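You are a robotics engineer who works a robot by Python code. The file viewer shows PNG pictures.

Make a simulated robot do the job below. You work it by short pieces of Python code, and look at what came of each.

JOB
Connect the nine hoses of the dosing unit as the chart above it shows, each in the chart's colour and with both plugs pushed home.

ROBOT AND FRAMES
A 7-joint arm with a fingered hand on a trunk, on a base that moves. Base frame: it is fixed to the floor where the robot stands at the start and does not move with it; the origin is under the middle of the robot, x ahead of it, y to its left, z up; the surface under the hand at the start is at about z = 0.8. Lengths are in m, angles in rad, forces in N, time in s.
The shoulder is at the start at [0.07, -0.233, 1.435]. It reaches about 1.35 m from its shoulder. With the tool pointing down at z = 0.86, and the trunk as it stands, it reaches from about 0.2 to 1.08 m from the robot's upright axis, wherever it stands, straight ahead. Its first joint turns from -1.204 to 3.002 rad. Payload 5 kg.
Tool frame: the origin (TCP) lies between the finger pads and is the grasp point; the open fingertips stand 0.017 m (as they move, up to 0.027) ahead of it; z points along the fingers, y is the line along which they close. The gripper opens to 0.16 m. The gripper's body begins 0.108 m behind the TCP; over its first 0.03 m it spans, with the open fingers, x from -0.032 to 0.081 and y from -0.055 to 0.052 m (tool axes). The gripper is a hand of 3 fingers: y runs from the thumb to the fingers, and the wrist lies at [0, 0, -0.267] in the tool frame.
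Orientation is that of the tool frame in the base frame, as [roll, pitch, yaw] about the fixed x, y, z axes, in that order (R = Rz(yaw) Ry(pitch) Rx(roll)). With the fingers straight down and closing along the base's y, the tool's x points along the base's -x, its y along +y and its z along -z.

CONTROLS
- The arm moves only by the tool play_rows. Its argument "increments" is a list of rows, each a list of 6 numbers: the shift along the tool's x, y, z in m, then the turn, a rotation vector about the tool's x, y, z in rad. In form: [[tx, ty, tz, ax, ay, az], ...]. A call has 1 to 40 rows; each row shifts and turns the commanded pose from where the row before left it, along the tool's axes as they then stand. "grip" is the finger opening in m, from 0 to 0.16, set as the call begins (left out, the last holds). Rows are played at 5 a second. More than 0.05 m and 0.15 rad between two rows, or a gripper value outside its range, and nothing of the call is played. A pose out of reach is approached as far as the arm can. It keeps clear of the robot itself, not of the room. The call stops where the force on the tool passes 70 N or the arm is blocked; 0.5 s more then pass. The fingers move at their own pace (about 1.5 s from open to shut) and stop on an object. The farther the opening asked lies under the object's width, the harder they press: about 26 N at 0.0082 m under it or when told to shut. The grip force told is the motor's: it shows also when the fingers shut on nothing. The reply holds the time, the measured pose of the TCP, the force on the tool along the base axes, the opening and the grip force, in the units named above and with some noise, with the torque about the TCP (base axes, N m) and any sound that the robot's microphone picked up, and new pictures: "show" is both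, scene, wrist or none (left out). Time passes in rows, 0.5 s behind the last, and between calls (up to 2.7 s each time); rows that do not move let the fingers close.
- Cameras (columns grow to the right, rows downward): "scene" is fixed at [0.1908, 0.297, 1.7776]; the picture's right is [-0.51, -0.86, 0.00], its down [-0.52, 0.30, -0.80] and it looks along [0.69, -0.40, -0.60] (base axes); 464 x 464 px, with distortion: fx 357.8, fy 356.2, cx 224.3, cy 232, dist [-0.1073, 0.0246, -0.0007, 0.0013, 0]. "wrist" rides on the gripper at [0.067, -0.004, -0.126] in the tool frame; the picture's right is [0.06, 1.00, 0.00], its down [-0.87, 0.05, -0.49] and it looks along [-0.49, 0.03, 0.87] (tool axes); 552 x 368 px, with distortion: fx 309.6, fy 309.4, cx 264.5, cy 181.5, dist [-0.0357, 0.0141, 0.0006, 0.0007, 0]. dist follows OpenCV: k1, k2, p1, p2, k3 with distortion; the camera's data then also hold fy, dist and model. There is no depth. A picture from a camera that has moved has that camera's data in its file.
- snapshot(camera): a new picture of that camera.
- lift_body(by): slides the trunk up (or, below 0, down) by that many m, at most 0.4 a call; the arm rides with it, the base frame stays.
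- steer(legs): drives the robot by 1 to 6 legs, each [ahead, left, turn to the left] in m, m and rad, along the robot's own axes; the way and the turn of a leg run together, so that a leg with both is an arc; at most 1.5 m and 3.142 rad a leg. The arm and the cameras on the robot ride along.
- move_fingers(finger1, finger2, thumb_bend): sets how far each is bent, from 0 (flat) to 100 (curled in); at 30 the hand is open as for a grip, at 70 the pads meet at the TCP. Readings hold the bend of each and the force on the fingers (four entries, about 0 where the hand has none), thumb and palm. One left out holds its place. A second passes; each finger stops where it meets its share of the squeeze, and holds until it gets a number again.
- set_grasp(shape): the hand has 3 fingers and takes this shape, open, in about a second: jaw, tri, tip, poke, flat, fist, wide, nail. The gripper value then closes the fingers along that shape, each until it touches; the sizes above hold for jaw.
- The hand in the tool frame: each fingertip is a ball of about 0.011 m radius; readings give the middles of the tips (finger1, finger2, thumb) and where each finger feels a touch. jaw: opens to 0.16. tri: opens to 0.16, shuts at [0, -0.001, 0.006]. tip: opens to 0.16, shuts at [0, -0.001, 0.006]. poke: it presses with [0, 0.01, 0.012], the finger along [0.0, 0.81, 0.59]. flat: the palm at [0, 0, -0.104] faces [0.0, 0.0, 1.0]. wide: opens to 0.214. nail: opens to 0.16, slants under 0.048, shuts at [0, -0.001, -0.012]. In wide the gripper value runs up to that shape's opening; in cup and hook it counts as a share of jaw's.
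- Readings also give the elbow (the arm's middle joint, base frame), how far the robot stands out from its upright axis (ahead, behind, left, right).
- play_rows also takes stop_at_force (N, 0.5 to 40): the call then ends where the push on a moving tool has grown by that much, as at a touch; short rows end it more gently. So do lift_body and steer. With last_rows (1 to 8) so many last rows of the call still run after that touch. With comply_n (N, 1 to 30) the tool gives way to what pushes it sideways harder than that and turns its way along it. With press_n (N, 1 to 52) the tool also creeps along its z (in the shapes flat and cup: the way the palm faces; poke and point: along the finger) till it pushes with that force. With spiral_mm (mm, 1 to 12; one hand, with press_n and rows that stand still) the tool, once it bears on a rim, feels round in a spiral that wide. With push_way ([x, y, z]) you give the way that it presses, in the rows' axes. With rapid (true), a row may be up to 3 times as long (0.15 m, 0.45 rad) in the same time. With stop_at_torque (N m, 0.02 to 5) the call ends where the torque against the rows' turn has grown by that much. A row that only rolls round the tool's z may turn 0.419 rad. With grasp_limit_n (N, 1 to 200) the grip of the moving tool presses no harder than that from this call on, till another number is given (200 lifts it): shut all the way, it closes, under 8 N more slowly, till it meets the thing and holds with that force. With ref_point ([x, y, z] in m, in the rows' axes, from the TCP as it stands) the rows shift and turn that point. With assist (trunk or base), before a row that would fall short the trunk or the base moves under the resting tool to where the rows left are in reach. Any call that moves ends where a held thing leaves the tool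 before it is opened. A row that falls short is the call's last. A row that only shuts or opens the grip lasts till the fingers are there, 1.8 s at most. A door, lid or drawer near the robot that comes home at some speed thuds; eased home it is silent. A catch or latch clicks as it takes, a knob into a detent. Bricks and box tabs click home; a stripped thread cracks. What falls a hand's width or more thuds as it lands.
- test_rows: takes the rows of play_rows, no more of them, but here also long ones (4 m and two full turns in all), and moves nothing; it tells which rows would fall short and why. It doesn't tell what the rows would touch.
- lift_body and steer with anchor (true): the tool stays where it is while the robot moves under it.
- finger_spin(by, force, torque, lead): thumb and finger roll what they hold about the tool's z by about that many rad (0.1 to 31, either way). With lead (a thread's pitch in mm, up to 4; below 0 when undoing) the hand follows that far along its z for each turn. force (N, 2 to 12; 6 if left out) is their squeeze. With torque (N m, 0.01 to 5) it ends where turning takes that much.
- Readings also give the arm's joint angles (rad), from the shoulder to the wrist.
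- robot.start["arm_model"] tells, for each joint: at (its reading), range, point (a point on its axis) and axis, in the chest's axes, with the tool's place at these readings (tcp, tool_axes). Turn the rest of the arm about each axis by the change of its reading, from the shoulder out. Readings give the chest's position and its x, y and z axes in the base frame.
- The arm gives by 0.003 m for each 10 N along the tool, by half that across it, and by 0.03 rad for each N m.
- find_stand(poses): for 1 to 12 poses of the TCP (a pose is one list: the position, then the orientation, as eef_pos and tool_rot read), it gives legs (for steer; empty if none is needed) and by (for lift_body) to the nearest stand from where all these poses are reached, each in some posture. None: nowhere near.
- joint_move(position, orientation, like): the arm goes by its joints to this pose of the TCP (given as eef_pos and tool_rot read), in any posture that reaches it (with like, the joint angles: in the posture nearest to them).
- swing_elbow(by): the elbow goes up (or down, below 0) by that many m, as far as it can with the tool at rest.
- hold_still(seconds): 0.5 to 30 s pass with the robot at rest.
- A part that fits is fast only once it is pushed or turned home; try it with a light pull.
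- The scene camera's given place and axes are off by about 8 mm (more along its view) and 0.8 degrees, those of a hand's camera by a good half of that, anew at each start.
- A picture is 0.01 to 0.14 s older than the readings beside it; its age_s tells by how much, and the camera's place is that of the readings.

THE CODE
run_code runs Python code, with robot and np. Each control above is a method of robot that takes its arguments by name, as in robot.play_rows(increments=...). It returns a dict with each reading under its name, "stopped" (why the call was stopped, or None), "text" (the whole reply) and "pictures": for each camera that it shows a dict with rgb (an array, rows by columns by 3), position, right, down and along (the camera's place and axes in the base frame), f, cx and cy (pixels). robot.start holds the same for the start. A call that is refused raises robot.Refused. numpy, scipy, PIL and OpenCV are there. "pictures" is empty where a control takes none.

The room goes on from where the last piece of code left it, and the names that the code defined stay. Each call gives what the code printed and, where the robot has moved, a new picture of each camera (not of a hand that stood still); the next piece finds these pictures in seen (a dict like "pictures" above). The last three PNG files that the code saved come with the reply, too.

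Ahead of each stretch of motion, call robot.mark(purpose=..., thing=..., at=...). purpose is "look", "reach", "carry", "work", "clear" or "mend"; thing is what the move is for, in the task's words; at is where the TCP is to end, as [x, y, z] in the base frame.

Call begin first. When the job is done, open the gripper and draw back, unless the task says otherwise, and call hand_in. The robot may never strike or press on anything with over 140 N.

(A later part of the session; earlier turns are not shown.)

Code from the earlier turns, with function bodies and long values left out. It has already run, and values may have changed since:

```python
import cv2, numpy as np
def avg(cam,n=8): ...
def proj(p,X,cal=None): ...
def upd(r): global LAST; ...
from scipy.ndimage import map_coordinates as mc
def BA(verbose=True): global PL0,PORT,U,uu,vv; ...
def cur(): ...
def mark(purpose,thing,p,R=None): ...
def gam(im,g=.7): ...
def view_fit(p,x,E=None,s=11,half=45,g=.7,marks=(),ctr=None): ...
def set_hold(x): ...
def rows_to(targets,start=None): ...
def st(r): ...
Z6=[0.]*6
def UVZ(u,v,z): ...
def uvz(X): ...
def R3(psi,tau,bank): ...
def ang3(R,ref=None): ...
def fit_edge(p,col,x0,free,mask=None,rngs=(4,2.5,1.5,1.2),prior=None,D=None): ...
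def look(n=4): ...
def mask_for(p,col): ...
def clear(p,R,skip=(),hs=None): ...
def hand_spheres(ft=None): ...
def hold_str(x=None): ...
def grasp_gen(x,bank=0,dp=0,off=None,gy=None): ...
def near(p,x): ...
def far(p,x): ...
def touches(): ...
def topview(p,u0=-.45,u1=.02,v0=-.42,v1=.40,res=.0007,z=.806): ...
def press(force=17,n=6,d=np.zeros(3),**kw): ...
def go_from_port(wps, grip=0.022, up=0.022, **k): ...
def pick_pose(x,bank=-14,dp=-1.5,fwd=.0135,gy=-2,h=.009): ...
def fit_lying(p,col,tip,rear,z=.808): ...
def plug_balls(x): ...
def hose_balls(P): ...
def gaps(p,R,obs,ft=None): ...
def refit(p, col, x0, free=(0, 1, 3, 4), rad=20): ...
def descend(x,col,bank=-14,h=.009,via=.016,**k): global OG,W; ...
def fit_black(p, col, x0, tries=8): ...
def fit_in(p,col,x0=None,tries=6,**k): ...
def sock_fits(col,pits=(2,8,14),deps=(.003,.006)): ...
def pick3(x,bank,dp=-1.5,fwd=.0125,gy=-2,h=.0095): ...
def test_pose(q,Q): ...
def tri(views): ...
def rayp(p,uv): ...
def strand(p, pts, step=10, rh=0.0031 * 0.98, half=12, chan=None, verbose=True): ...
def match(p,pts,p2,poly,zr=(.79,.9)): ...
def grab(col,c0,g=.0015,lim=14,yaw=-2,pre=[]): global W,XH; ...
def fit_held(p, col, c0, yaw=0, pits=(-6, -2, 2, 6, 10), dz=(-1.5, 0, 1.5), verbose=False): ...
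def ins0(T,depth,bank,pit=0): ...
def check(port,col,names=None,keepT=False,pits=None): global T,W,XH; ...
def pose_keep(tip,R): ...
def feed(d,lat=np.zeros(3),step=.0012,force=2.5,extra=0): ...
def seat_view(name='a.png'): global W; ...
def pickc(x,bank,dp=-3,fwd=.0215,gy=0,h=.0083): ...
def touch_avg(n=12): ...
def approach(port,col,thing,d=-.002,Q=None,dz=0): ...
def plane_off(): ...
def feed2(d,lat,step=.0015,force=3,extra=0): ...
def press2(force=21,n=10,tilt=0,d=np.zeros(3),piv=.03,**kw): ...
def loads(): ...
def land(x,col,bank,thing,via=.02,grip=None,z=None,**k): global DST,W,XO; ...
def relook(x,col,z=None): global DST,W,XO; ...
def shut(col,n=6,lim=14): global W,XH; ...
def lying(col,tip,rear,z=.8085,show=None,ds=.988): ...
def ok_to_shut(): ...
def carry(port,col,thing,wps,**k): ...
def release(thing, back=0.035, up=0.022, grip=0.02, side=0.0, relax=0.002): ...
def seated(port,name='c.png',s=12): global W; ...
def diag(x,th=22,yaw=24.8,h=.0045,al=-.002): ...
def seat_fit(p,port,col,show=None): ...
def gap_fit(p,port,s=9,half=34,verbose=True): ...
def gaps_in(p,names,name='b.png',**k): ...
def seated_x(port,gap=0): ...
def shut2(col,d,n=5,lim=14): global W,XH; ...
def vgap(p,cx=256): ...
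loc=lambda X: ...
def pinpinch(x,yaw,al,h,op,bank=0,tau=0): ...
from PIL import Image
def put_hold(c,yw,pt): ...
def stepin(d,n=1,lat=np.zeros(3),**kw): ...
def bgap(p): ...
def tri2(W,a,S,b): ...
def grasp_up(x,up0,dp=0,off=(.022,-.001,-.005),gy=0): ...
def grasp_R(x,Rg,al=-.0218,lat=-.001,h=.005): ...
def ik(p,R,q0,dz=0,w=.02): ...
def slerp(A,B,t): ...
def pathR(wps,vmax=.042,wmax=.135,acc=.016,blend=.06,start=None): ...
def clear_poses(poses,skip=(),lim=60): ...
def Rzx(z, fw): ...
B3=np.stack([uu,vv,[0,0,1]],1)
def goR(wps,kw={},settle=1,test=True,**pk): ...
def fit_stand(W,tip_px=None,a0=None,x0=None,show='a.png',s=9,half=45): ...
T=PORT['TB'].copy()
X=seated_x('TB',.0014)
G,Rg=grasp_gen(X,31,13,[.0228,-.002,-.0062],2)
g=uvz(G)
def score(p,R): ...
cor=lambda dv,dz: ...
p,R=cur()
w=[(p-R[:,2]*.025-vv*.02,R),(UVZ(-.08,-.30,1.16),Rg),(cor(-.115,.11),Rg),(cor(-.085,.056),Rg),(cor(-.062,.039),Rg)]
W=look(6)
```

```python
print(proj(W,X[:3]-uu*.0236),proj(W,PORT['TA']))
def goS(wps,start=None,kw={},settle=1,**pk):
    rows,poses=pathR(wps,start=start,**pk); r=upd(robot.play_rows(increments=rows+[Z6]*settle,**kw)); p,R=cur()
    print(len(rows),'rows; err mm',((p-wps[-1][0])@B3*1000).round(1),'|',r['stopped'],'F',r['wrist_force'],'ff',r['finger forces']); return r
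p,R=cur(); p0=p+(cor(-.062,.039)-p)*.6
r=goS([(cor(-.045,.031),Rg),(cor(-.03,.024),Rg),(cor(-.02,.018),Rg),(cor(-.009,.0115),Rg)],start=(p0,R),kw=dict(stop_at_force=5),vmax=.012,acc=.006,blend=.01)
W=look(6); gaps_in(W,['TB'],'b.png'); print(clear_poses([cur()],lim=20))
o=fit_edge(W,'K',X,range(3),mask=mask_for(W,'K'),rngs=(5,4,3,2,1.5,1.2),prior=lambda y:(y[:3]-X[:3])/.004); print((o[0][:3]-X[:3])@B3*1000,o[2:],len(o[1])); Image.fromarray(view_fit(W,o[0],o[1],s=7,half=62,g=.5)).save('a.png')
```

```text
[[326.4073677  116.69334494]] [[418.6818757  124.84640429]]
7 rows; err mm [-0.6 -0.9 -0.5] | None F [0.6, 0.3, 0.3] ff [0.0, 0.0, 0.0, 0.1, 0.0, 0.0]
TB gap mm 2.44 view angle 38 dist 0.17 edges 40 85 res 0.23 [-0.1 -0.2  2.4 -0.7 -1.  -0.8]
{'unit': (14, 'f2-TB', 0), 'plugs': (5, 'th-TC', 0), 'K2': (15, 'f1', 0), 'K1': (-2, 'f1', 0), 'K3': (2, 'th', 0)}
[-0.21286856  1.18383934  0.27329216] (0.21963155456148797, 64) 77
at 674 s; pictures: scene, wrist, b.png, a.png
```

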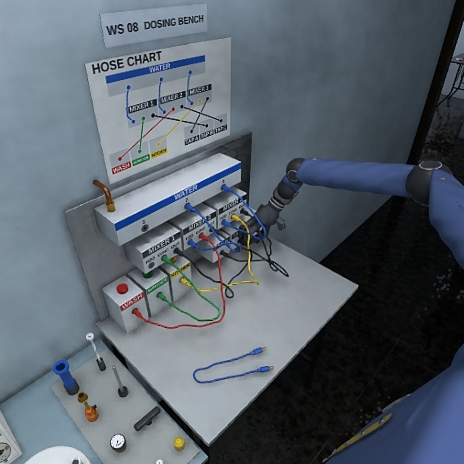

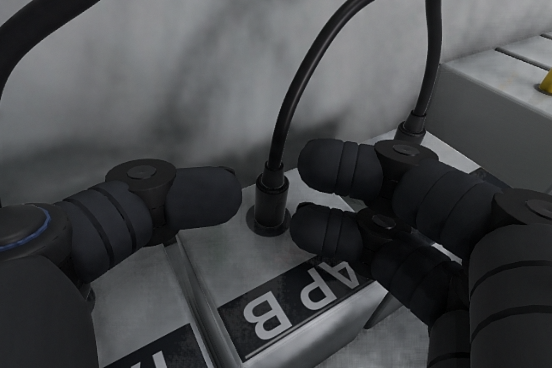

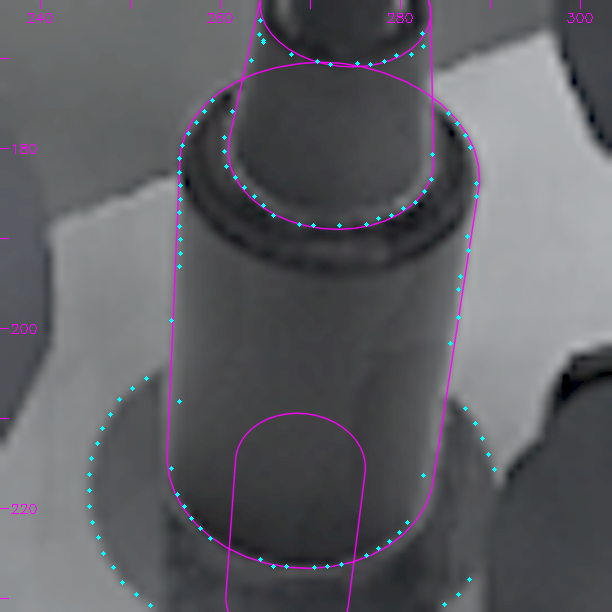

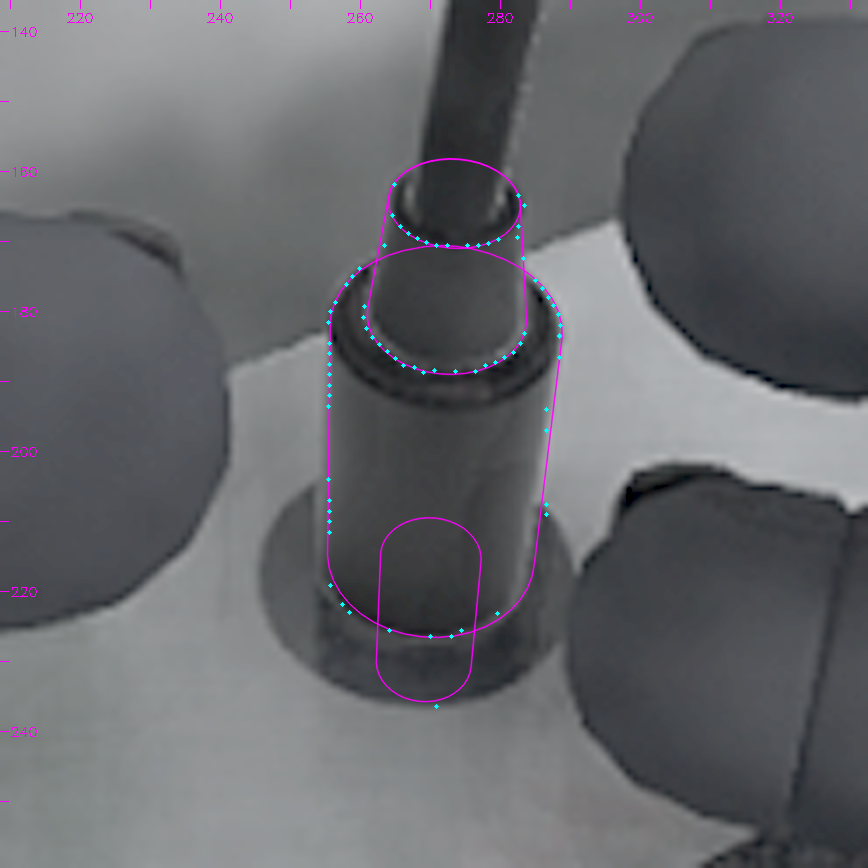

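```python
XT=near(W,o[0]); XT[:3]=(XT[:3]+o[0][:3])/2; print((XT[:3]-X[:3])@B3*1000)
G,Rg=grasp_gen(XT,31,13,[.0225,-.002,-.0055],2)
r=goS([(G-Rg[:,2]*.005,Rg),(G,Rg)],kw=dict(stop_at_force=5),vmax=.008,acc=.005,blend=.004)
W=look(4); o=fit_edge(W,'K',o[0],range(3),mask=mask_for(W,'K'),rngs=(5,4,3,2,1.5,1.2),prior=lambda y:(y[:3]-X[:3])/.004); XO=near(W,o[0]); print(hold_str(XO),o[2:]); Image.fromarray(view_fit(W,o[0],o[1],s=7,half=62,g=.5)).save('a.png')
```

```text
[-0.91890957  0.84027437  0.78736998]
4 rows; err mm [-0.2 -0.9  0.5] | None F [-0.7, 0.5, 0.8] ff [0.1, 0.0, 0.0, 0.0, 0.0, 0.0]
(array([ 19.8,  -1.5, -10.2]), array([  2.5, -12.8])) (0.20830126415440953, 55)
at 675 s; pictures: scene, wrist, a.png
```

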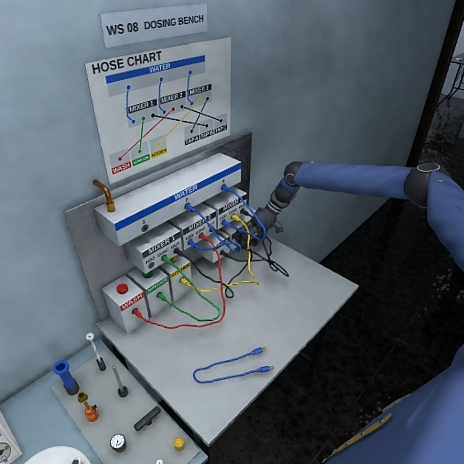

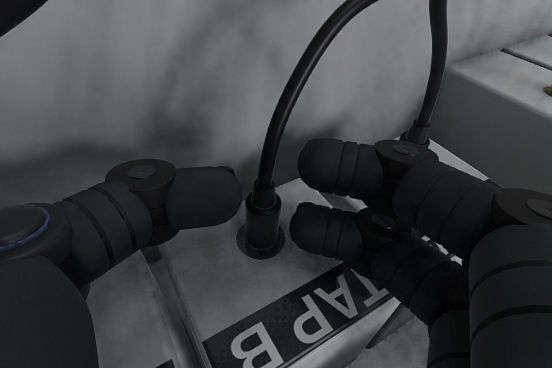

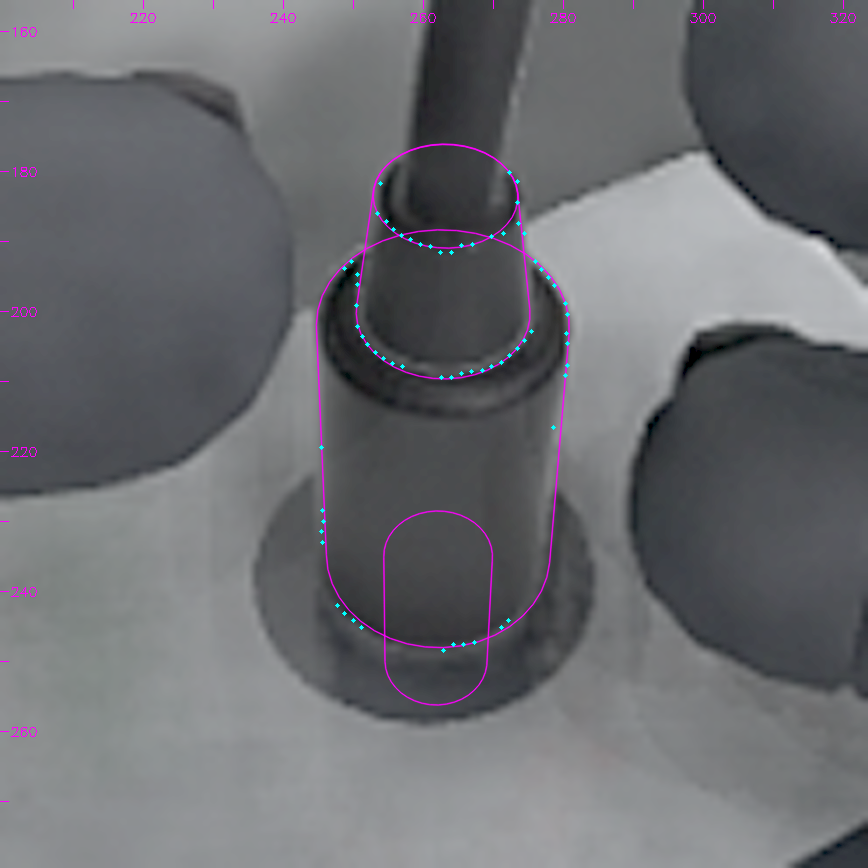

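```python
p,R=cur(); mark('work','black hose plug in Tap B',p+uu*.002,R)
r=upd(robot.play_rows(increments=rows_to([(p+R[:,2]*.001-uu*.0005,R)])+[Z6]*6,grip=0,grasp_limit_n=14)); st(r); print(r['fingertips'],r['finger_force'],touches())
set_hold(XO); seat_view()
```

```text
None | t 677.2 F(u,v,z) [ 0.  -1.  -0.4] mean [-0.21, 0.32, 0.77] ff [0.0, 1.0, 0.0, 0.0, 2.6, 0.0] []
[[0.015, 0.0082, -0.0105], [-0.0152, 0.0134, -0.0118], [0.0, -0.0142, -0.0133]] 4.7 [None, [-16.3, 5.6, 4.3], [-37.1, -4.8, -1.7]]
at 677 s; pictures: scene, wrist, a.png
```

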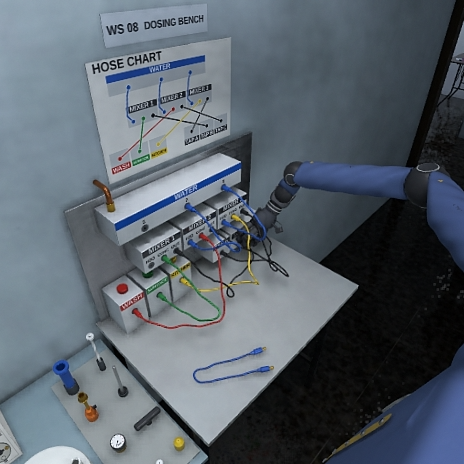

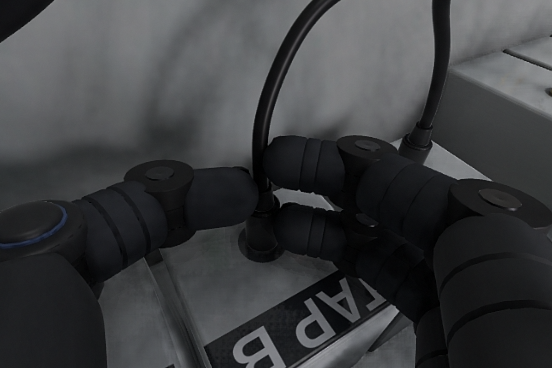

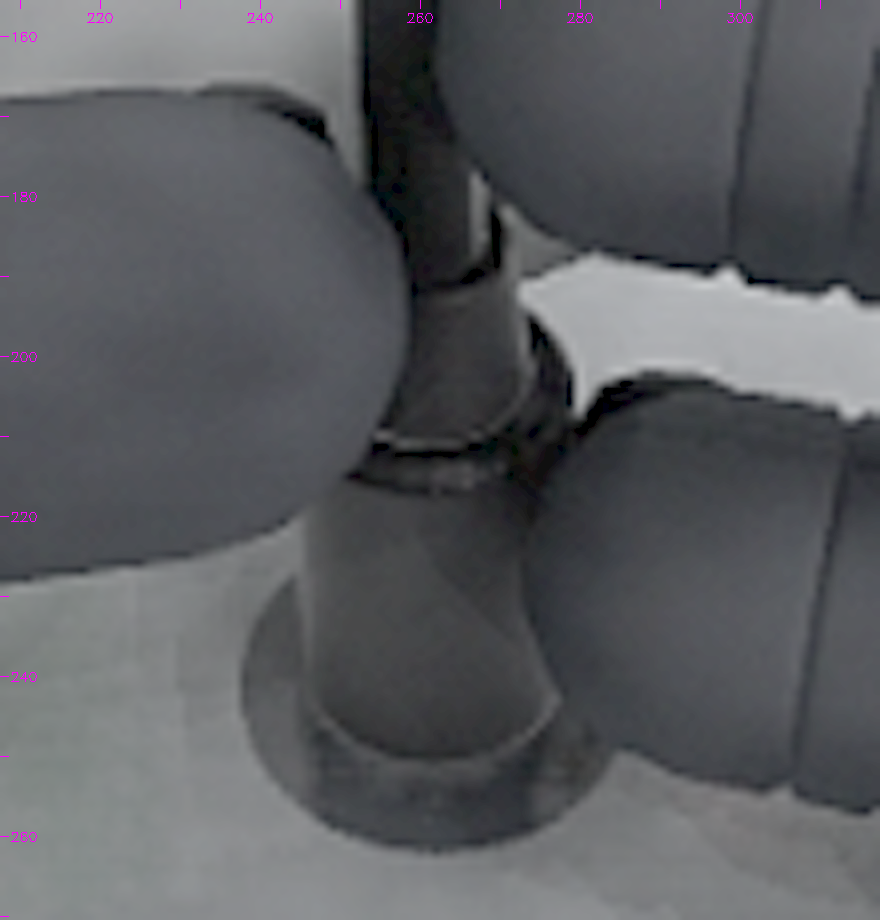

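```python
HS=hand_spheres(); sn=press2(22,10,grasp_limit_n=18); loads(); seat_view(); gaps_in(look(6),['TB'],'b.png')
```

```text
None | t 679.4 F(u,v,z) [-18.9  -0.7   1. ] mean [-18.52, -5.71, 1.55] ff [0.1, 8.7, 0.1, 0.0, 23.3, 0.1] []
  moved [ 2.3  0.1 -1. ] [None, [-14.1, 6.2, 2.9], [-29.4, -2.3, -4.5]] (10, 'f2-TB')
F [-19.4  -0.5   1.6] M about the mouth [-0.01   0.082 -0.035] hand [12.5 14.1 30.9] tip (array([14.4, -0.5, -0.1]), array([-0.1, -0.1]))
TB gap mm 1.57 view angle 34 dist 0.15 edges 34 41 res 0.15 [ 0.8  0.8  1.6  0.  -0.2  0.4]
at 679 s; pictures: scene, wrist, a.png, b.png
```

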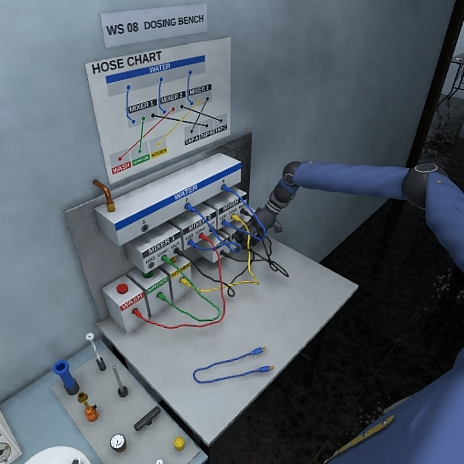

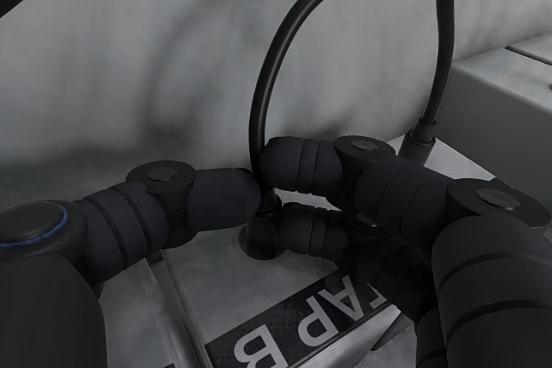

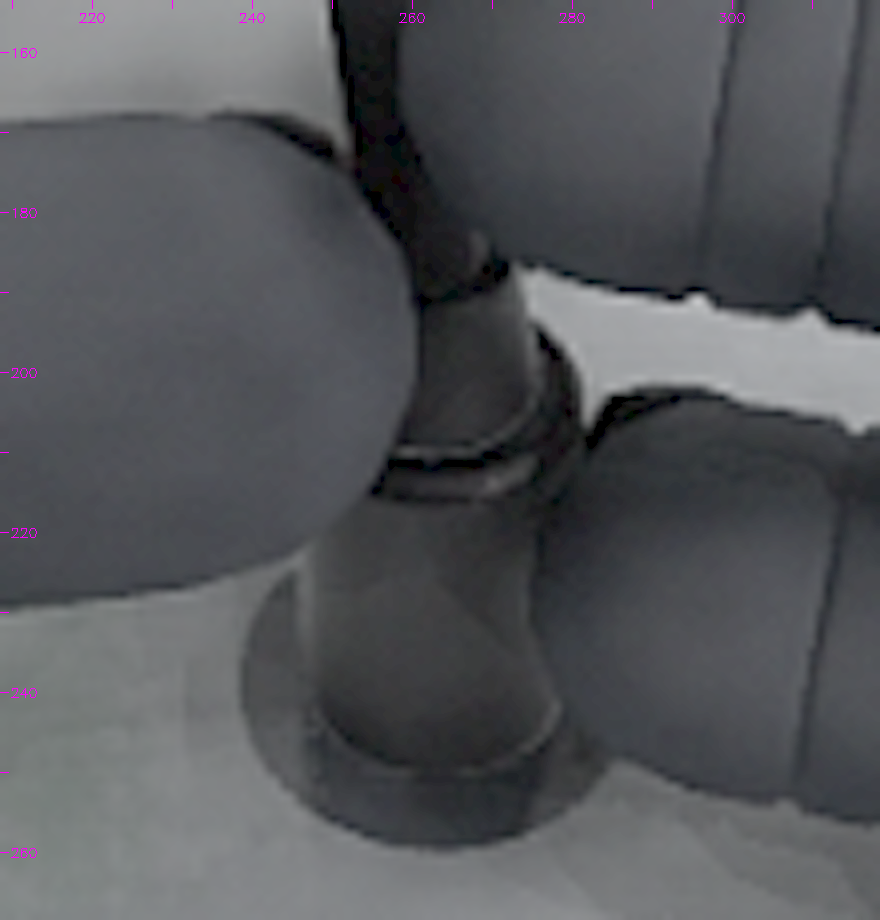

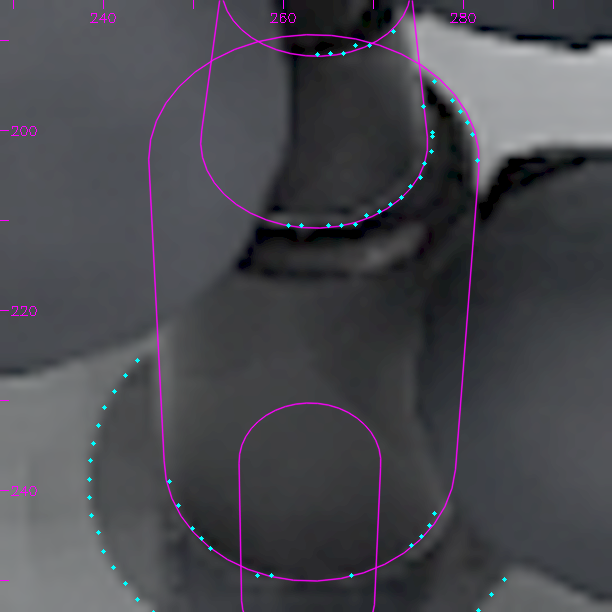

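```python
def kgap(p):
    I=p['rgb'].astype(float).mean(2); cx=proj(p,T)[0][0]; ys=np.arange(240,270,.1); L=np.mean([mc(I,[ys,np.full_like(ys,cx+d)],order=1) for d in range(-3,4)],0); g=np.convolve(np.gradient(L),np.ones(9)/9,'same'); g[:10]=0; g[-10:]=0
    j=g.argmax(); i=j-130+g[j-130:j-50].argmax(); cen=lambda k:(ys[k-10:k+11]*np.clip(g[k-10:k+11],0,None)**2).sum()/(np.clip(g[k-10:k+11],0,None)**2).sum()
    return round(cen(i),2),round(cen(j),2),round(cen(j)-cen(i),2)
print(kgap(look(6)))
sn=press2(27,6); loads(); seat_view(); print(kgap(look(6)))
```

```text
(np.float64(251.55), np.float64(259.74), np.float64(8.19))
None | t 680.8 F(u,v,z) [-28.2   0.6   2.7] mean [-24.79, -7.2, 2.63] ff [0.0, 11.0, 0.0, 0.1, 31.1, 0.0] []
  moved [ 0.2 -0.2  0. ] [None, [-13.9, 6.5, 3.9], [-29.2, -2.4, -5.2]] (9, 'f2-TB')
F [-25.8  -0.2   2.6] M about the mouth [-0.004  0.116 -0.045] hand [12.5 14.1 30.9] tip (array([14.6, -0.6, -0.1]), array([-0.1, -0.1]))
(np.float64(250.27), np.float64(259.58), np.float64(9.3))
at 681 s; pictures: scene, wrist, a.png
```

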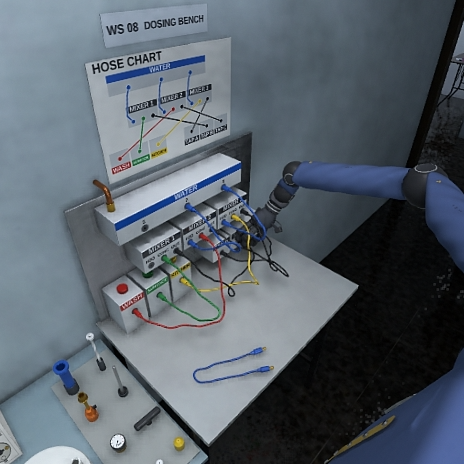

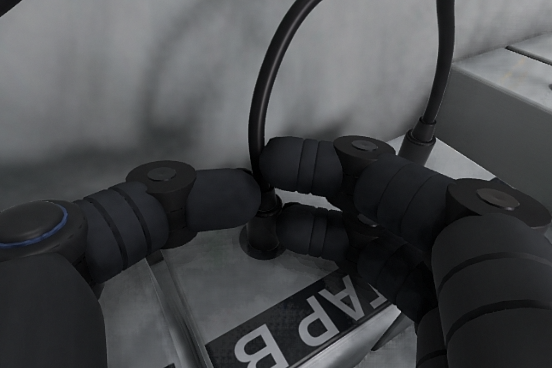

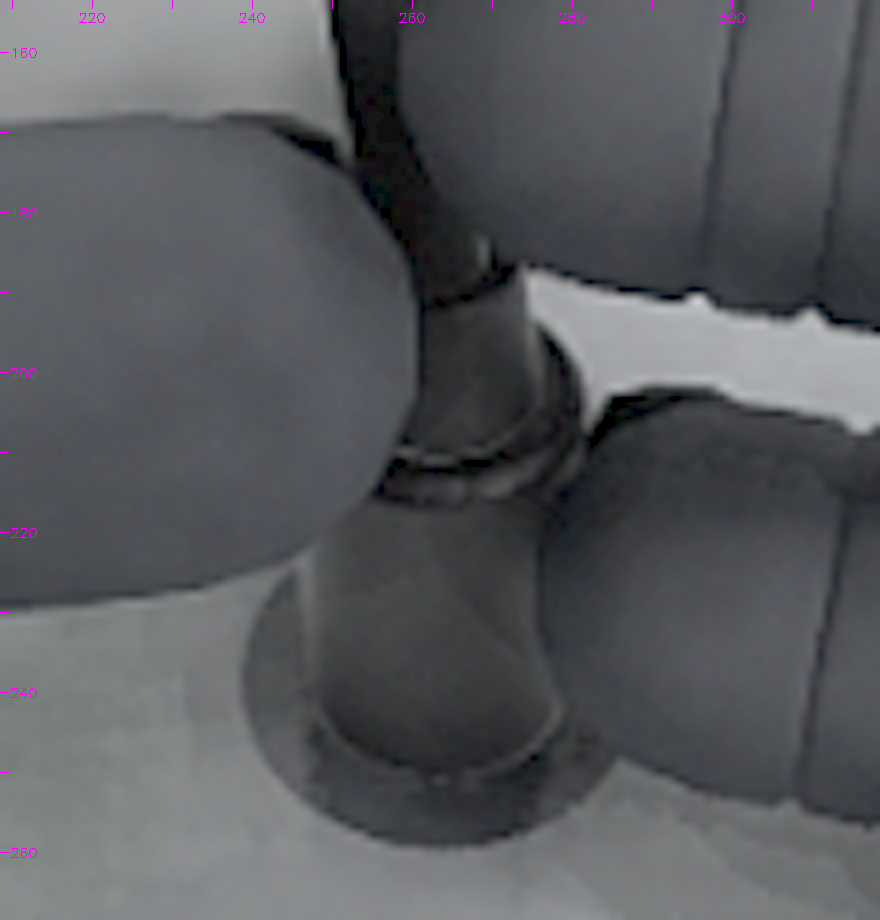

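```python
p,R=cur(); p1=p-uu*.003; G=p-uu*.004; Rg=R; mark('clear','black hose plug in Tap B',cor(-.085,.056),R)
tg=[(p1,R),(p1,R),(p1,R),(cor(-.003,.005),R),(cor(-.009,.0115),R),(cor(-.02,.018),R),(cor(-.032,.025),R),(cor(-.047,.032),R),(cor(-.064,.041),R),(cor(-.085,.058),R),(cor(-.105,.09),R)]
r=upd(robot.play_rows(increments=rows_to(tg),grip=.02,grasp_limit_n=12)); st(r); HS=hand_spheres()
W=look(8); gaps_in(W,['TB','TA','TC'],'b.png')
```

```text
None | t 683.5 F(u,v,z) [ 0.  -0.9  0.2] mean None ff [0.0, 0.1, 0.1, 0.0, 0.0, 0.0] []
TB gap mm 0.23 view angle 57 dist 0.27 edges 46 54 res 0.2 [ 0.5  2.   0.2 -0.1 -0.3 -0.2]
TA gap mm -2.08 view angle 64 dist 0.33 edges 30 44 res 0.15 [ 0.3  2.5 -2.1  0.4  0.2  1.1]
TC gap mm -0.02 view angle 50 dist 0.23 edges 45 61 res 0.2 [ 0.9  1.6 -0.  -0.2 -0.3 -0.3]
at 683 s; pictures: scene, wrist, b.png
```

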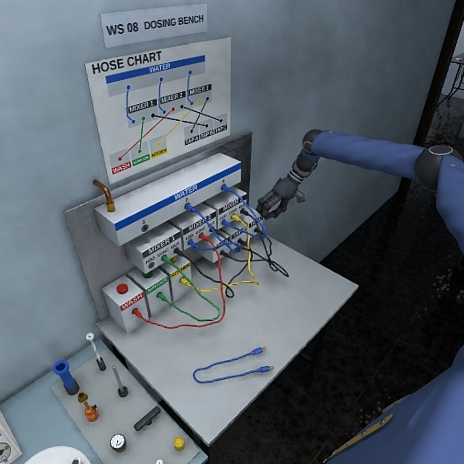

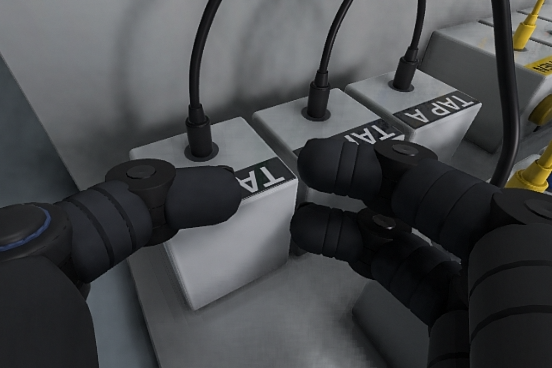

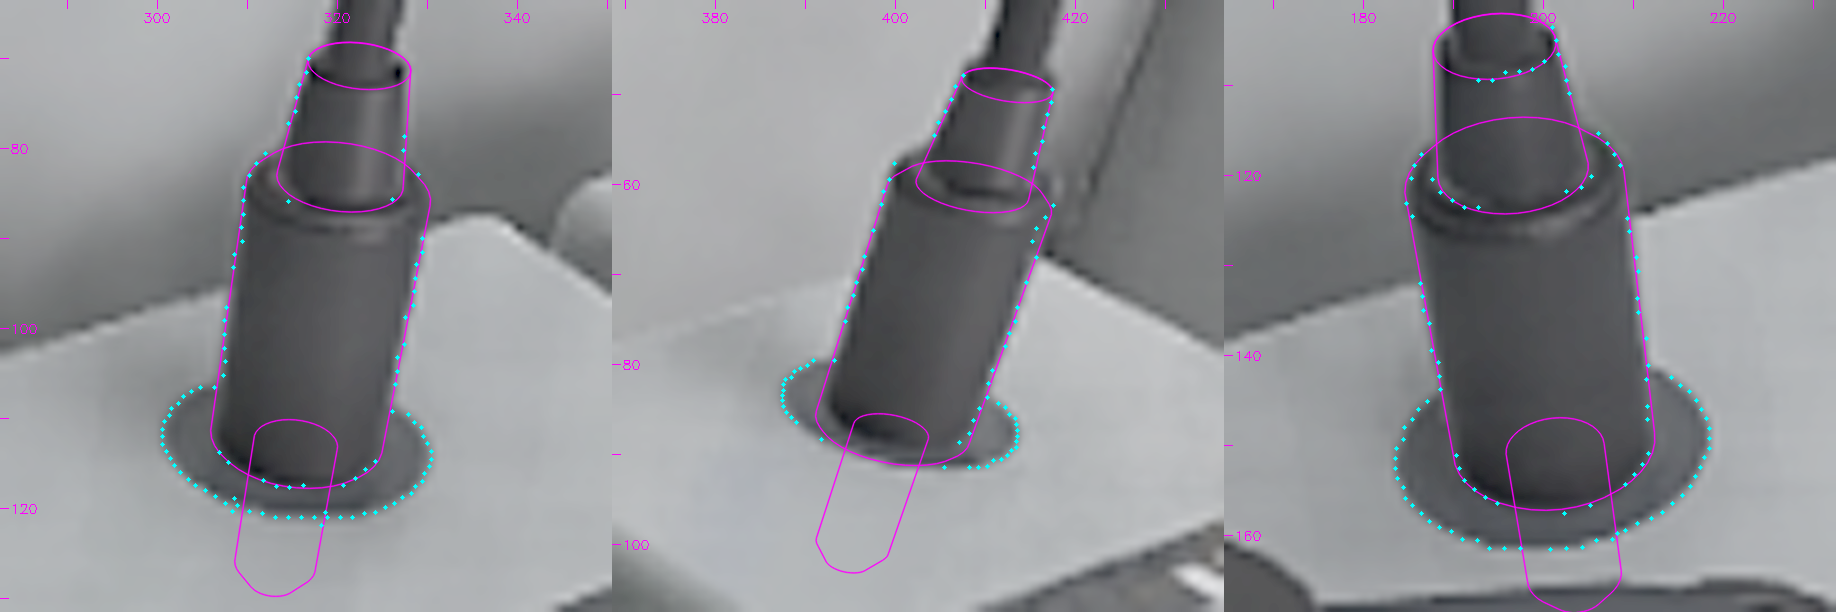

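```python
T=PORT['SURF'].copy(); X=seated_x('SURF',.0014); f=lambda d:{k:v[:2] for k,v in d.items()}
for b in(-10,-14,-18,-22,-26):
    for dp in(2,7):
        G,Rg=grasp_gen(X,b,dp,[.0228,-.002,-.0058],2); print(b,dp,f(clear_poses([(G,Rg)],skip=('SURF',),lim=20)),'| up',f(clear_poses([(G-Rg[:,2]*s_,Rg) for s_ in(.025,.05,.08,.12)],skip=('SURF',),lim=20)))
XK=seated_x('KIT',.001)
for b in(-25,-10,0,10,25):
    for dp in(15,25,35):
        G,Rg=grasp_gen(XK,b,dp,[.0228,-.002,-.0058],2); print('KIT',b,dp,f(clear_poses([(G,Rg)],skip=('KIT','yel'),lim=10)))
```

```text
-10 2 {'unit': (9, 'f2-WASH'), 'plugs': (7, 'palm-M1C'), 'grn': (7, 'th')} | up {'unit': (11, 'f2-WASH'), 'plugs': (-19, 'th-M1C'), 'grn': (-14, 'th')}
-10 7 {'unit': (10, 'f2-SURF'), 'plugs': (9, 'palm-M1C'), 'grn': (7, 'th')} | up {'unit': (14, 'f2-WASH'), 'plugs': (-9, 'th-M1C'), 'grn': (-13, 'th')}
-14 2 {'unit': (9, 'f2-WASH'), 'plugs': (16, 'palm-M1C'), 'grn': (7, 'th')} | up {'unit': (11, 'f2-WASH'), 'plugs': (-9, 'th-M1C'), 'grn': (-6, 'th')}
-14 7 {'unit': (10, 'f2-SURF'), 'plugs': (18, 'palm-M1C'), 'grn': (7, 'th')} | up {'unit': (14, 'f2-WASH'), 'plugs': (-4, 'th-M1C'), 'grn': (-4, 'th')}
-18 2 {'unit': (9, 'f2-WASH'), 'plugs': (16, 'f2-WASH'), 'grn': (7, 'th'), 'red': (18, 'f1')} | up {'unit': (11, 'f2-WASH'), 'plugs': (1, 'th-M1C'), 'grn': (2, 'th')}
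-18 7 {'unit': (10, 'f2-SURF'), 'plugs': (17, 'f2-WASH'), 'grn': (7, 'th'), 'red': (17, 'f1')} | up {'unit': (14, 'f2-WASH'), 'plugs': (4, 'th-M1C'), 'grn': (1, 'th')}
-22 2 {'unit': (9, 'f2-WASH'), 'plugs': (11, 'f2-WASH'), 'grn': (7, 'th'), 'red': (13, 'f1')} | up {'unit': (11, 'f2-WASH'), 'plugs': (11, 'th-M1C'), 'grn': (7, 'th')}
-22 7 {'unit': (10, 'f2-SURF'), 'plugs': (12, 'f2-WASH'), 'grn': (7, 'th'), 'red': (12, 'f1')} | up {'unit': (14, 'f2-WASH'), 'plugs': (12, 'th-M1C'), 'grn': (6, 'th')}
-26 2 {'unit': (9, 'f2-WASH'), 'plugs': (6, 'f2-WASH'), 'grn': (7, 'th'), 'red': (8, 'f1')} | up {'unit': (11, 'f2-WASH'), 'plugs': (16, 'th-M1C'), 'grn': (14, 'th')}
-26 7 {'unit': (10, 'f2-SURF'), 'plugs': (7, 'f2-WASH'), 'grn': (7, 'th'), 'red': (7, 'f1')} | up {'unit': (14, 'f2-WASH'), 'plugs': (17, 'th-M1C'), 'grn': (13, 'th'), 'red': (19, 'f1')}
KIT -25 15 {'plugs': (-2, 'wrist-M1C'), 'K2': (-7, 'palm'), 'grn': (-27, 'palm')}
KIT -25 25 {'K2': (-11, 'th'), 'grn': (-34, 'palm')}
KIT -25 35 {'K2': (-14, 'th'), 'grn': (-32, 'palm')}
KIT -10 15 {'plugs': (-7, 'palm-M1O'), 'K2': (-35, 'palm'), 'grn': (-25, 'palm')}
KIT -10 25 {'K2': (-22, 'palm'), 'grn': (-29, 'palm')}
KIT -10 35 {'K2': (-11, 'palm'), 'grn': (-30, 'palm')}
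KIT 0 15 {'plugs': (-7, 'palm-M1O'), 'blue': (5, 'palm'), 'K2': (-36, 'palm'), 'grn': (-6, 'palm')}
KIT 0 25 {'K2': (-23, 'palm'), 'grn': (-9, 'palm')}
KIT 0 35 {'K2': (-14, 'palm'), 'grn': (-13, 'palm')}
KIT 10 15 {'plugs': (-8, 'palm-M1O'), 'blue': (-30, 'wrist'), 'K2': (-33, 'palm')}
KIT 10 25 {'blue': (-27, 'wrist'), 'K2': (-23, 'palm'), 'grn': (7, 'f1'), 'red': (5, 'palm')}
KIT 10 35 {'blue': (-24, 'wrist'), 'K2': (-14, 'palm'), 'grn': (2, 'f1'), 'red': (-2, 'palm')}
KIT 25 15 {'plugs': (-2, 'palm-M2H'), 'blue': (-22, 'wrist'), 'K2': (-11, 'f1'), 'red': (-13, 'palm')}
KIT 25 25 {'blue': (-13, 'wrist'), 'K2': (-11, 'palm'), 'red': (-19, 'palm')}
KIT 25 35 {'blue': (-12, 'wrist'), 'K2': (-11, 'f2'), 'red': (-27, 'palm')}
at 683 s; pictures: none, as the robot has not moved
```

```python
G,Rg=grasp_gen(X,-20,5,[.0228,-.002,-.0058],2); ag=ang3(Rg,15); print(np.round(ag,1)); pre=G-Rg[:,2]*.085-uu*.01
p,R=cur(); w=[(UVZ(-.11,-.33,1.12),R3(14,12,22)),(UVZ(-.19,-.18,1.235),R3(14,8,8)),(UVZ(-.19,.14,1.22),R3(14,6,-10)),(G-Rg[:,2]*.19-uu*.05+vv*.005,Rg),(pre,Rg)]
rows,poses=pathR(w,blend=.1); print(len(rows),clear_poses(poses))
assert all(v[0]>=8 for v in clear_poses(poses).values())
mark('reach','green hose plug in Surface',G,Rg)
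r=goR(w,blend=.1,settle=2)
W=look(8); gaps_in(W,['SURF','KIT','WASH'],'b.png')
```

```text
[ 13.6   8.7 -20. ]
26 {'unit': (35, 'f2-WASH', 25), 'plugs': (14, 'th-M1C', 25), 'grn': (14, 'th', 25), 'K1': (48, 'f1', 0)}
28 rows; err mm [ 1.5 -0.9 -1. ] deg 0.3 | None t 689.1 F [-0.4, 0.3, 0.6] ff [0.0, 0.0, 0.0, 0.0, 0.1, 0.0]  [1.881, -0.096, -2.22, 1.449, -1.229, 0.138, 1.232]
SURF gap mm 1.28 view angle 53 dist 0.23 edges 46 49 res 0.1 [ 0.5 -0.5  1.3  0.1 -0.  -0.6]
KIT gap mm 0.89 view angle 60 dist 0.27 edges 33 53 res 0.12 [ 0.5 -0.6  0.9  0.1  3.3  2. ]
WASH failed IndexError('index -1 is out of bounds for axis 0 with size 0')
at 689 s; pictures: scene, wrist, b.png
```

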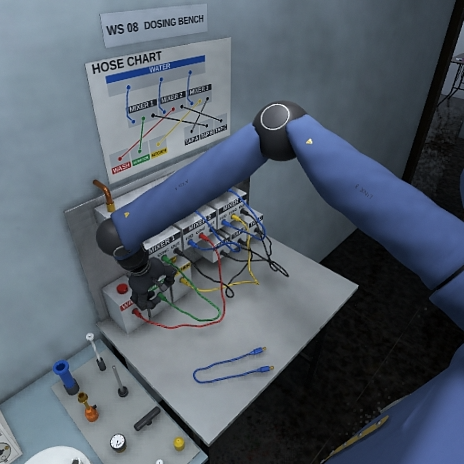

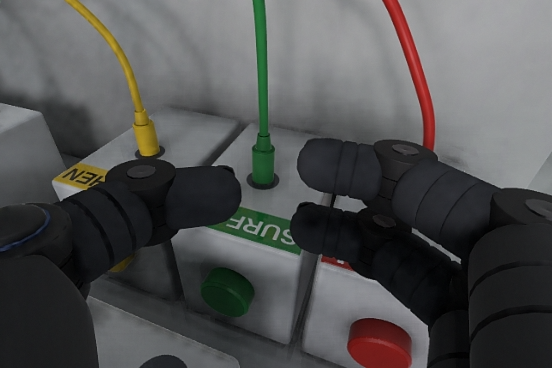

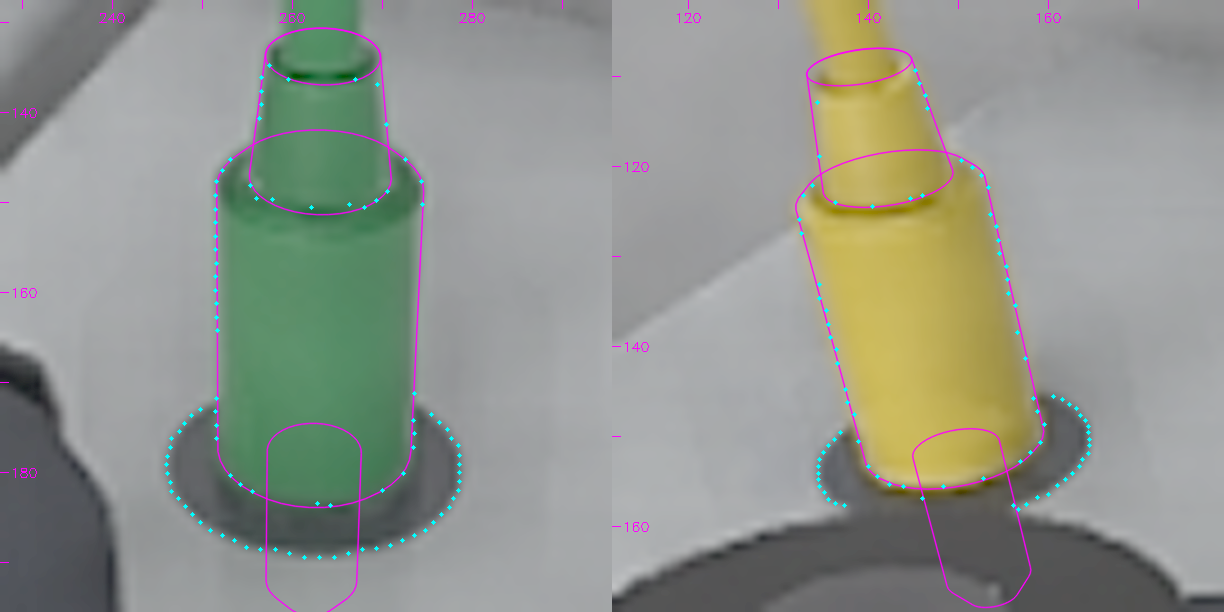

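```python
for b in(-35,-42,-50,-58,-66):
    for dp in(5,13,20):
        G_,R_=grasp_gen(XK,b,dp,[.0228,-.002,-.0058],2); print('KIT',b,dp,f(clear_poses([(G_,R_)],skip=('KIT','yel'),lim=12)))
o=fit_edge(W,'G',X,range(3),mask=mask_for(W,'G'),rngs=(5,4,3,2,1.5,1.2),prior=lambda y:(y[:3]-X[:3])/.004); XT=near(W,o[0]); print((o[0][:3]-X[:3])@B3*1000,(XT[:3]-X[:3])@B3*1000,o[2:])
XT[:3]=(XT[:3]+o[0][:3]+X[:3])/3
G,Rg=grasp_gen(XT,-20,5,[.0228,-.002,-.0055],2)
r=goS([(G-Rg[:,2]*.03,Rg),(G,Rg)],vmax=.018,acc=.007,blend=.02)
W=look(4); o=fit_edge(W,'G',o[0],range(3),mask=mask_for(W,'G'),rngs=(5,4,3,2,1.5,1.2),prior=lambda y:(y[:3]-X[:3])/.004); XO=near(W,o[0]); print(hold_str(XO),o[2:]); Image.fromarray(view_fit(W,o[0],o[1],s=7,half=62,g=.5)).save('a.png')
```

```text
KIT -35 5 {'unit': (9, 'f2-KIT'), 'plugs': (-11, 'palm-M1C'), 'grn': (-22, 'palm')}
KIT -35 13 {'unit': (11, 'f2-KIT'), 'plugs': (-1, 'f2-SURF'), 'K2': (7, 'th'), 'grn': (-27, 'palm')}
KIT -35 20 {'plugs': (-1, 'f2-SURF'), 'K2': (2, 'th'), 'grn': (-29, 'palm')}
KIT -42 5 {'unit': (9, 'f2-KIT'), 'plugs': (-6, 'f2-SURF'), 'grn': (-11, 'palm')}
KIT -42 13 {'unit': (10, 'f2-KIT'), 'plugs': (-4, 'f2-SURF'), 'grn': (-15, 'palm')}
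KIT -42 20 {'plugs': (-4, 'f2-SURF'), 'K2': (7, 'th'), 'grn': (-18, 'palm')}
KIT -50 5 {'unit': (9, 'f2-KIT'), 'plugs': (-10, 'f2-SURF'), 'grn': (-5, 'f1')}
KIT -50 13 {'unit': (10, 'f2-KIT'), 'plugs': (-8, 'f2-SURF'), 'grn': (-6, 'f2')}
KIT -50 20 {'plugs': (-7, 'f2-SURF'), 'grn': (-7, 'f2')}
KIT -58 5 {'unit': (9, 'f2-KIT'), 'plugs': (-14, 'f2-SURF'), 'grn': (-11, 'f1')}
KIT -58 13 {'unit': (10, 'f2-KIT'), 'plugs': (-13, 'f2-SURF'), 'grn': (-11, 'f2')}
KIT -58 20 {'plugs': (-13, 'f2-SURF'), 'grn': (-12, 'f2')}
KIT -66 5 {'unit': (9, 'f2-KIT'), 'plugs': (-14, 'f2-SURF'), 'grn': (-15, 'f1')}
KIT -66 13 {'unit': (10, 'f2-KIT'), 'plugs': (-12, 'f2-SURF'), 'grn': (-14, 'f1')}
KIT -66 20 {'plugs': (-10, 'f2-SURF'), 'grn': (-15, 'f2')}
[ 0.67090981 -0.58362134  0.32306819] [-0.80939227  0.16140947  2.38613076] (0.1295171696006321, 44)
8 rows; err mm [ 2.  -0.8 -0.3] | None F [0.3, -0.3, 0.8] ff [0.0, 0.0, 0.1, 0.0, 0.0, 0.0]
(array([20. , -1.4, -5.5]), array([ 1.9, -5.3])) (0.1611352632426133, 70)
at 691 s; pictures: scene, wrist, a.png
```

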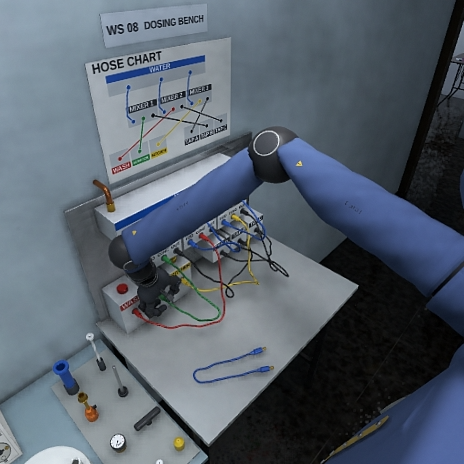

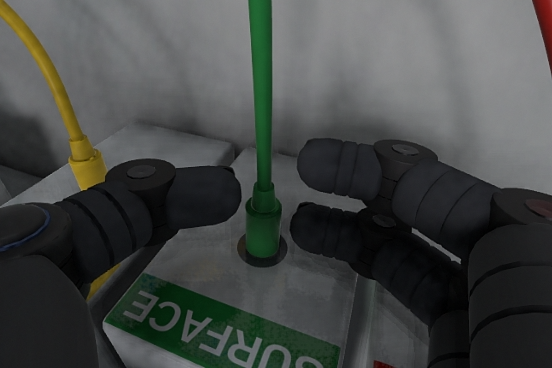

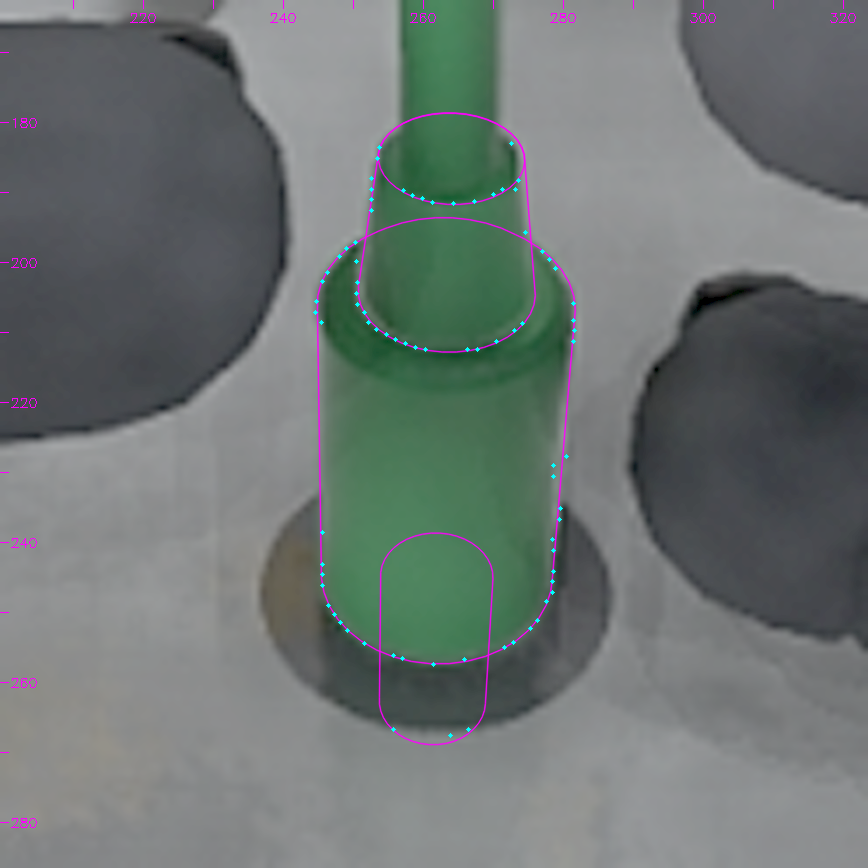

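```python
def cgap(p,col):
    I=p['rgb'].astype(float); cx=proj(p,T)[0][0]; ys=np.arange(235,295,.1); cl=lambda C:np.mean([mc(C,[ys,np.full_like(ys,cx+d)],order=1) for d in range(-2,3)],0)
    k={'G':1,'B':2,'R':0}[col]; Y=cl(I[...,k]*1.5-I.sum(2)/2); L=cl(I.mean(2)); gY=-np.gradient(Y); i=gY[15:320].argmax()+15; gL=np.convolve(np.gradient(L),np.ones(9)/9,'same'); j=i+45+gL[i+45:i+200].argmax()
    cen=lambda g,k:(ys[k-12:k+13]*np.clip(g[k-12:k+13],0,None)**2).sum()/(np.clip(g[k-12:k+13],0,None)**2).sum()
    a,b=cen(gY,i),cen(gL,j); return float(round(a,2)),float(round(b,2)),float(round(b-a,2))
print(cgap(W,'G'))
p,R=cur(); mark('work','green hose plug in Surface',p+uu*.001,R)
r=upd(robot.play_rows(increments=rows_to([(p-R[:,2]*.0005-uu*.0013,R)])+[Z6]*6,grip=0,grasp_limit_n=14)); st(r); print(r['fingertips'],r['finger_force'],touches()); set_hold(XO); HS=hand_spheres()
print(cgap(look(3),'G'))
sn=press2(25,11,grasp_limit_n=18); loads(); seat_view(); print(cgap(look(6),'G'))
```

```text
(256.7, 267.08, 10.38)
None | t 693.2 F(u,v,z) [-0.5  0.5  0.2] mean [-0.28, 0.73, 0.34] ff [0.1, 6.5, 0.0, 0.0, 5.5, 0.0] []
[[0.0147, 0.0091, -0.0124], [-0.0152, 0.0131, -0.0103], [0.0, -0.0148, -0.013]] 9.9 [None, [-18.6, 8.4, -2.6], [-34.2, -3.7, 0.0]]
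(257.7, 267.69, 9.99)
None | t 695.6 F(u,v,z) [-26.4  -1.4   1.8] mean [-19.6, -5.68, 1.57] ff [0.0, 11.5, 0.0, 0.0, 26.1, 0.0] []
  moved [3.7 0.1 0.8] [None, [-14.9, 8.0, -2.1], [-28.8, -3.9, 0.2]] (6, 'f2-SURF')
F [-20.4  -0.2   1.6] M about the mouth [-0.021  0.063  0.069] hand [ 14.    8.6 -20.2] tip (array([17.5, -0.2,  3. ]), array([-0. , -0.3]))
(254.3, 262.54, 8.24)
at 696 s; pictures: scene, wrist, a.png
```

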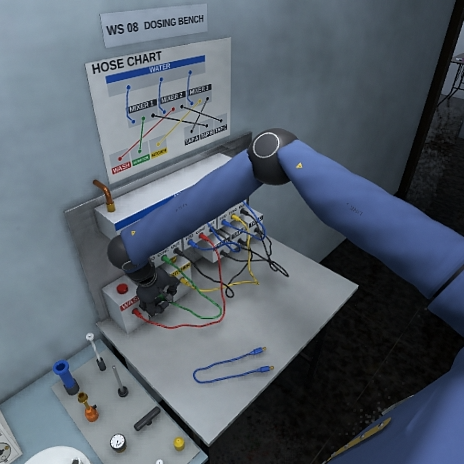

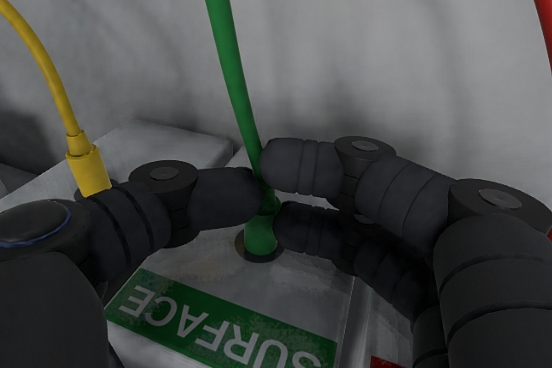

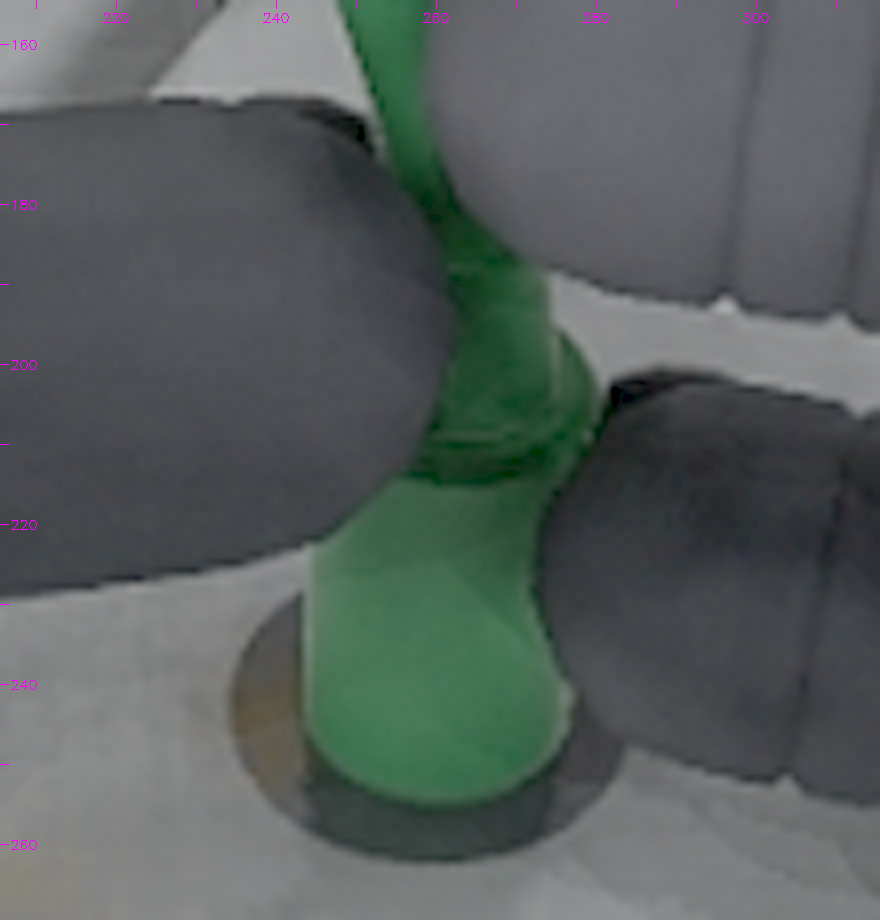

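```python
p,R=cur(); p1=p-uu*.003; e=p-R[:,2]*.075-uu*.016+vv*.004; mark('clear','green hose plug in Surface',e,R)
tg=[(p1,R),(p1,R),(p1,R),(p1-R[:,2]*.008-uu*.001,R),(p1-R[:,2]*.025-uu*.004,R),(p1-R[:,2]*.052-uu*.009+vv*.002,R),(e,R)]
r=upd(robot.play_rows(increments=rows_to(tg)+[Z6],grip=.02,grasp_limit_n=12)); st(r); HS=hand_spheres()
W=look(8); gaps_in(W,['SURF','KIT'],'b.png')
S=avg('scene',8); Image.fromarray(gam(topview(S,u0=-.46,u1=-.05,v0=-.05,v1=.40,res=.0005))).save('a.png')
```

```text
None | t 697.6 F(u,v,z) [0.2 1.  0.2] mean None ff [0.1, 0.0, 0.0, 0.0, 0.0, 0.2] []
SURF gap mm -0.26 view angle 53 dist 0.22 edges 40 41 res 0.17 [ 0.8 -2.4 -0.3  0.3  0.8 -0.4]
KIT gap mm 0.99 view angle 61 dist 0.26 edges 45 47 res 0.15 [ 1.2 -2.4  1.   0.1  2.1  1. ]
at 698 s; pictures: scene, wrist, b.png, a.png
```

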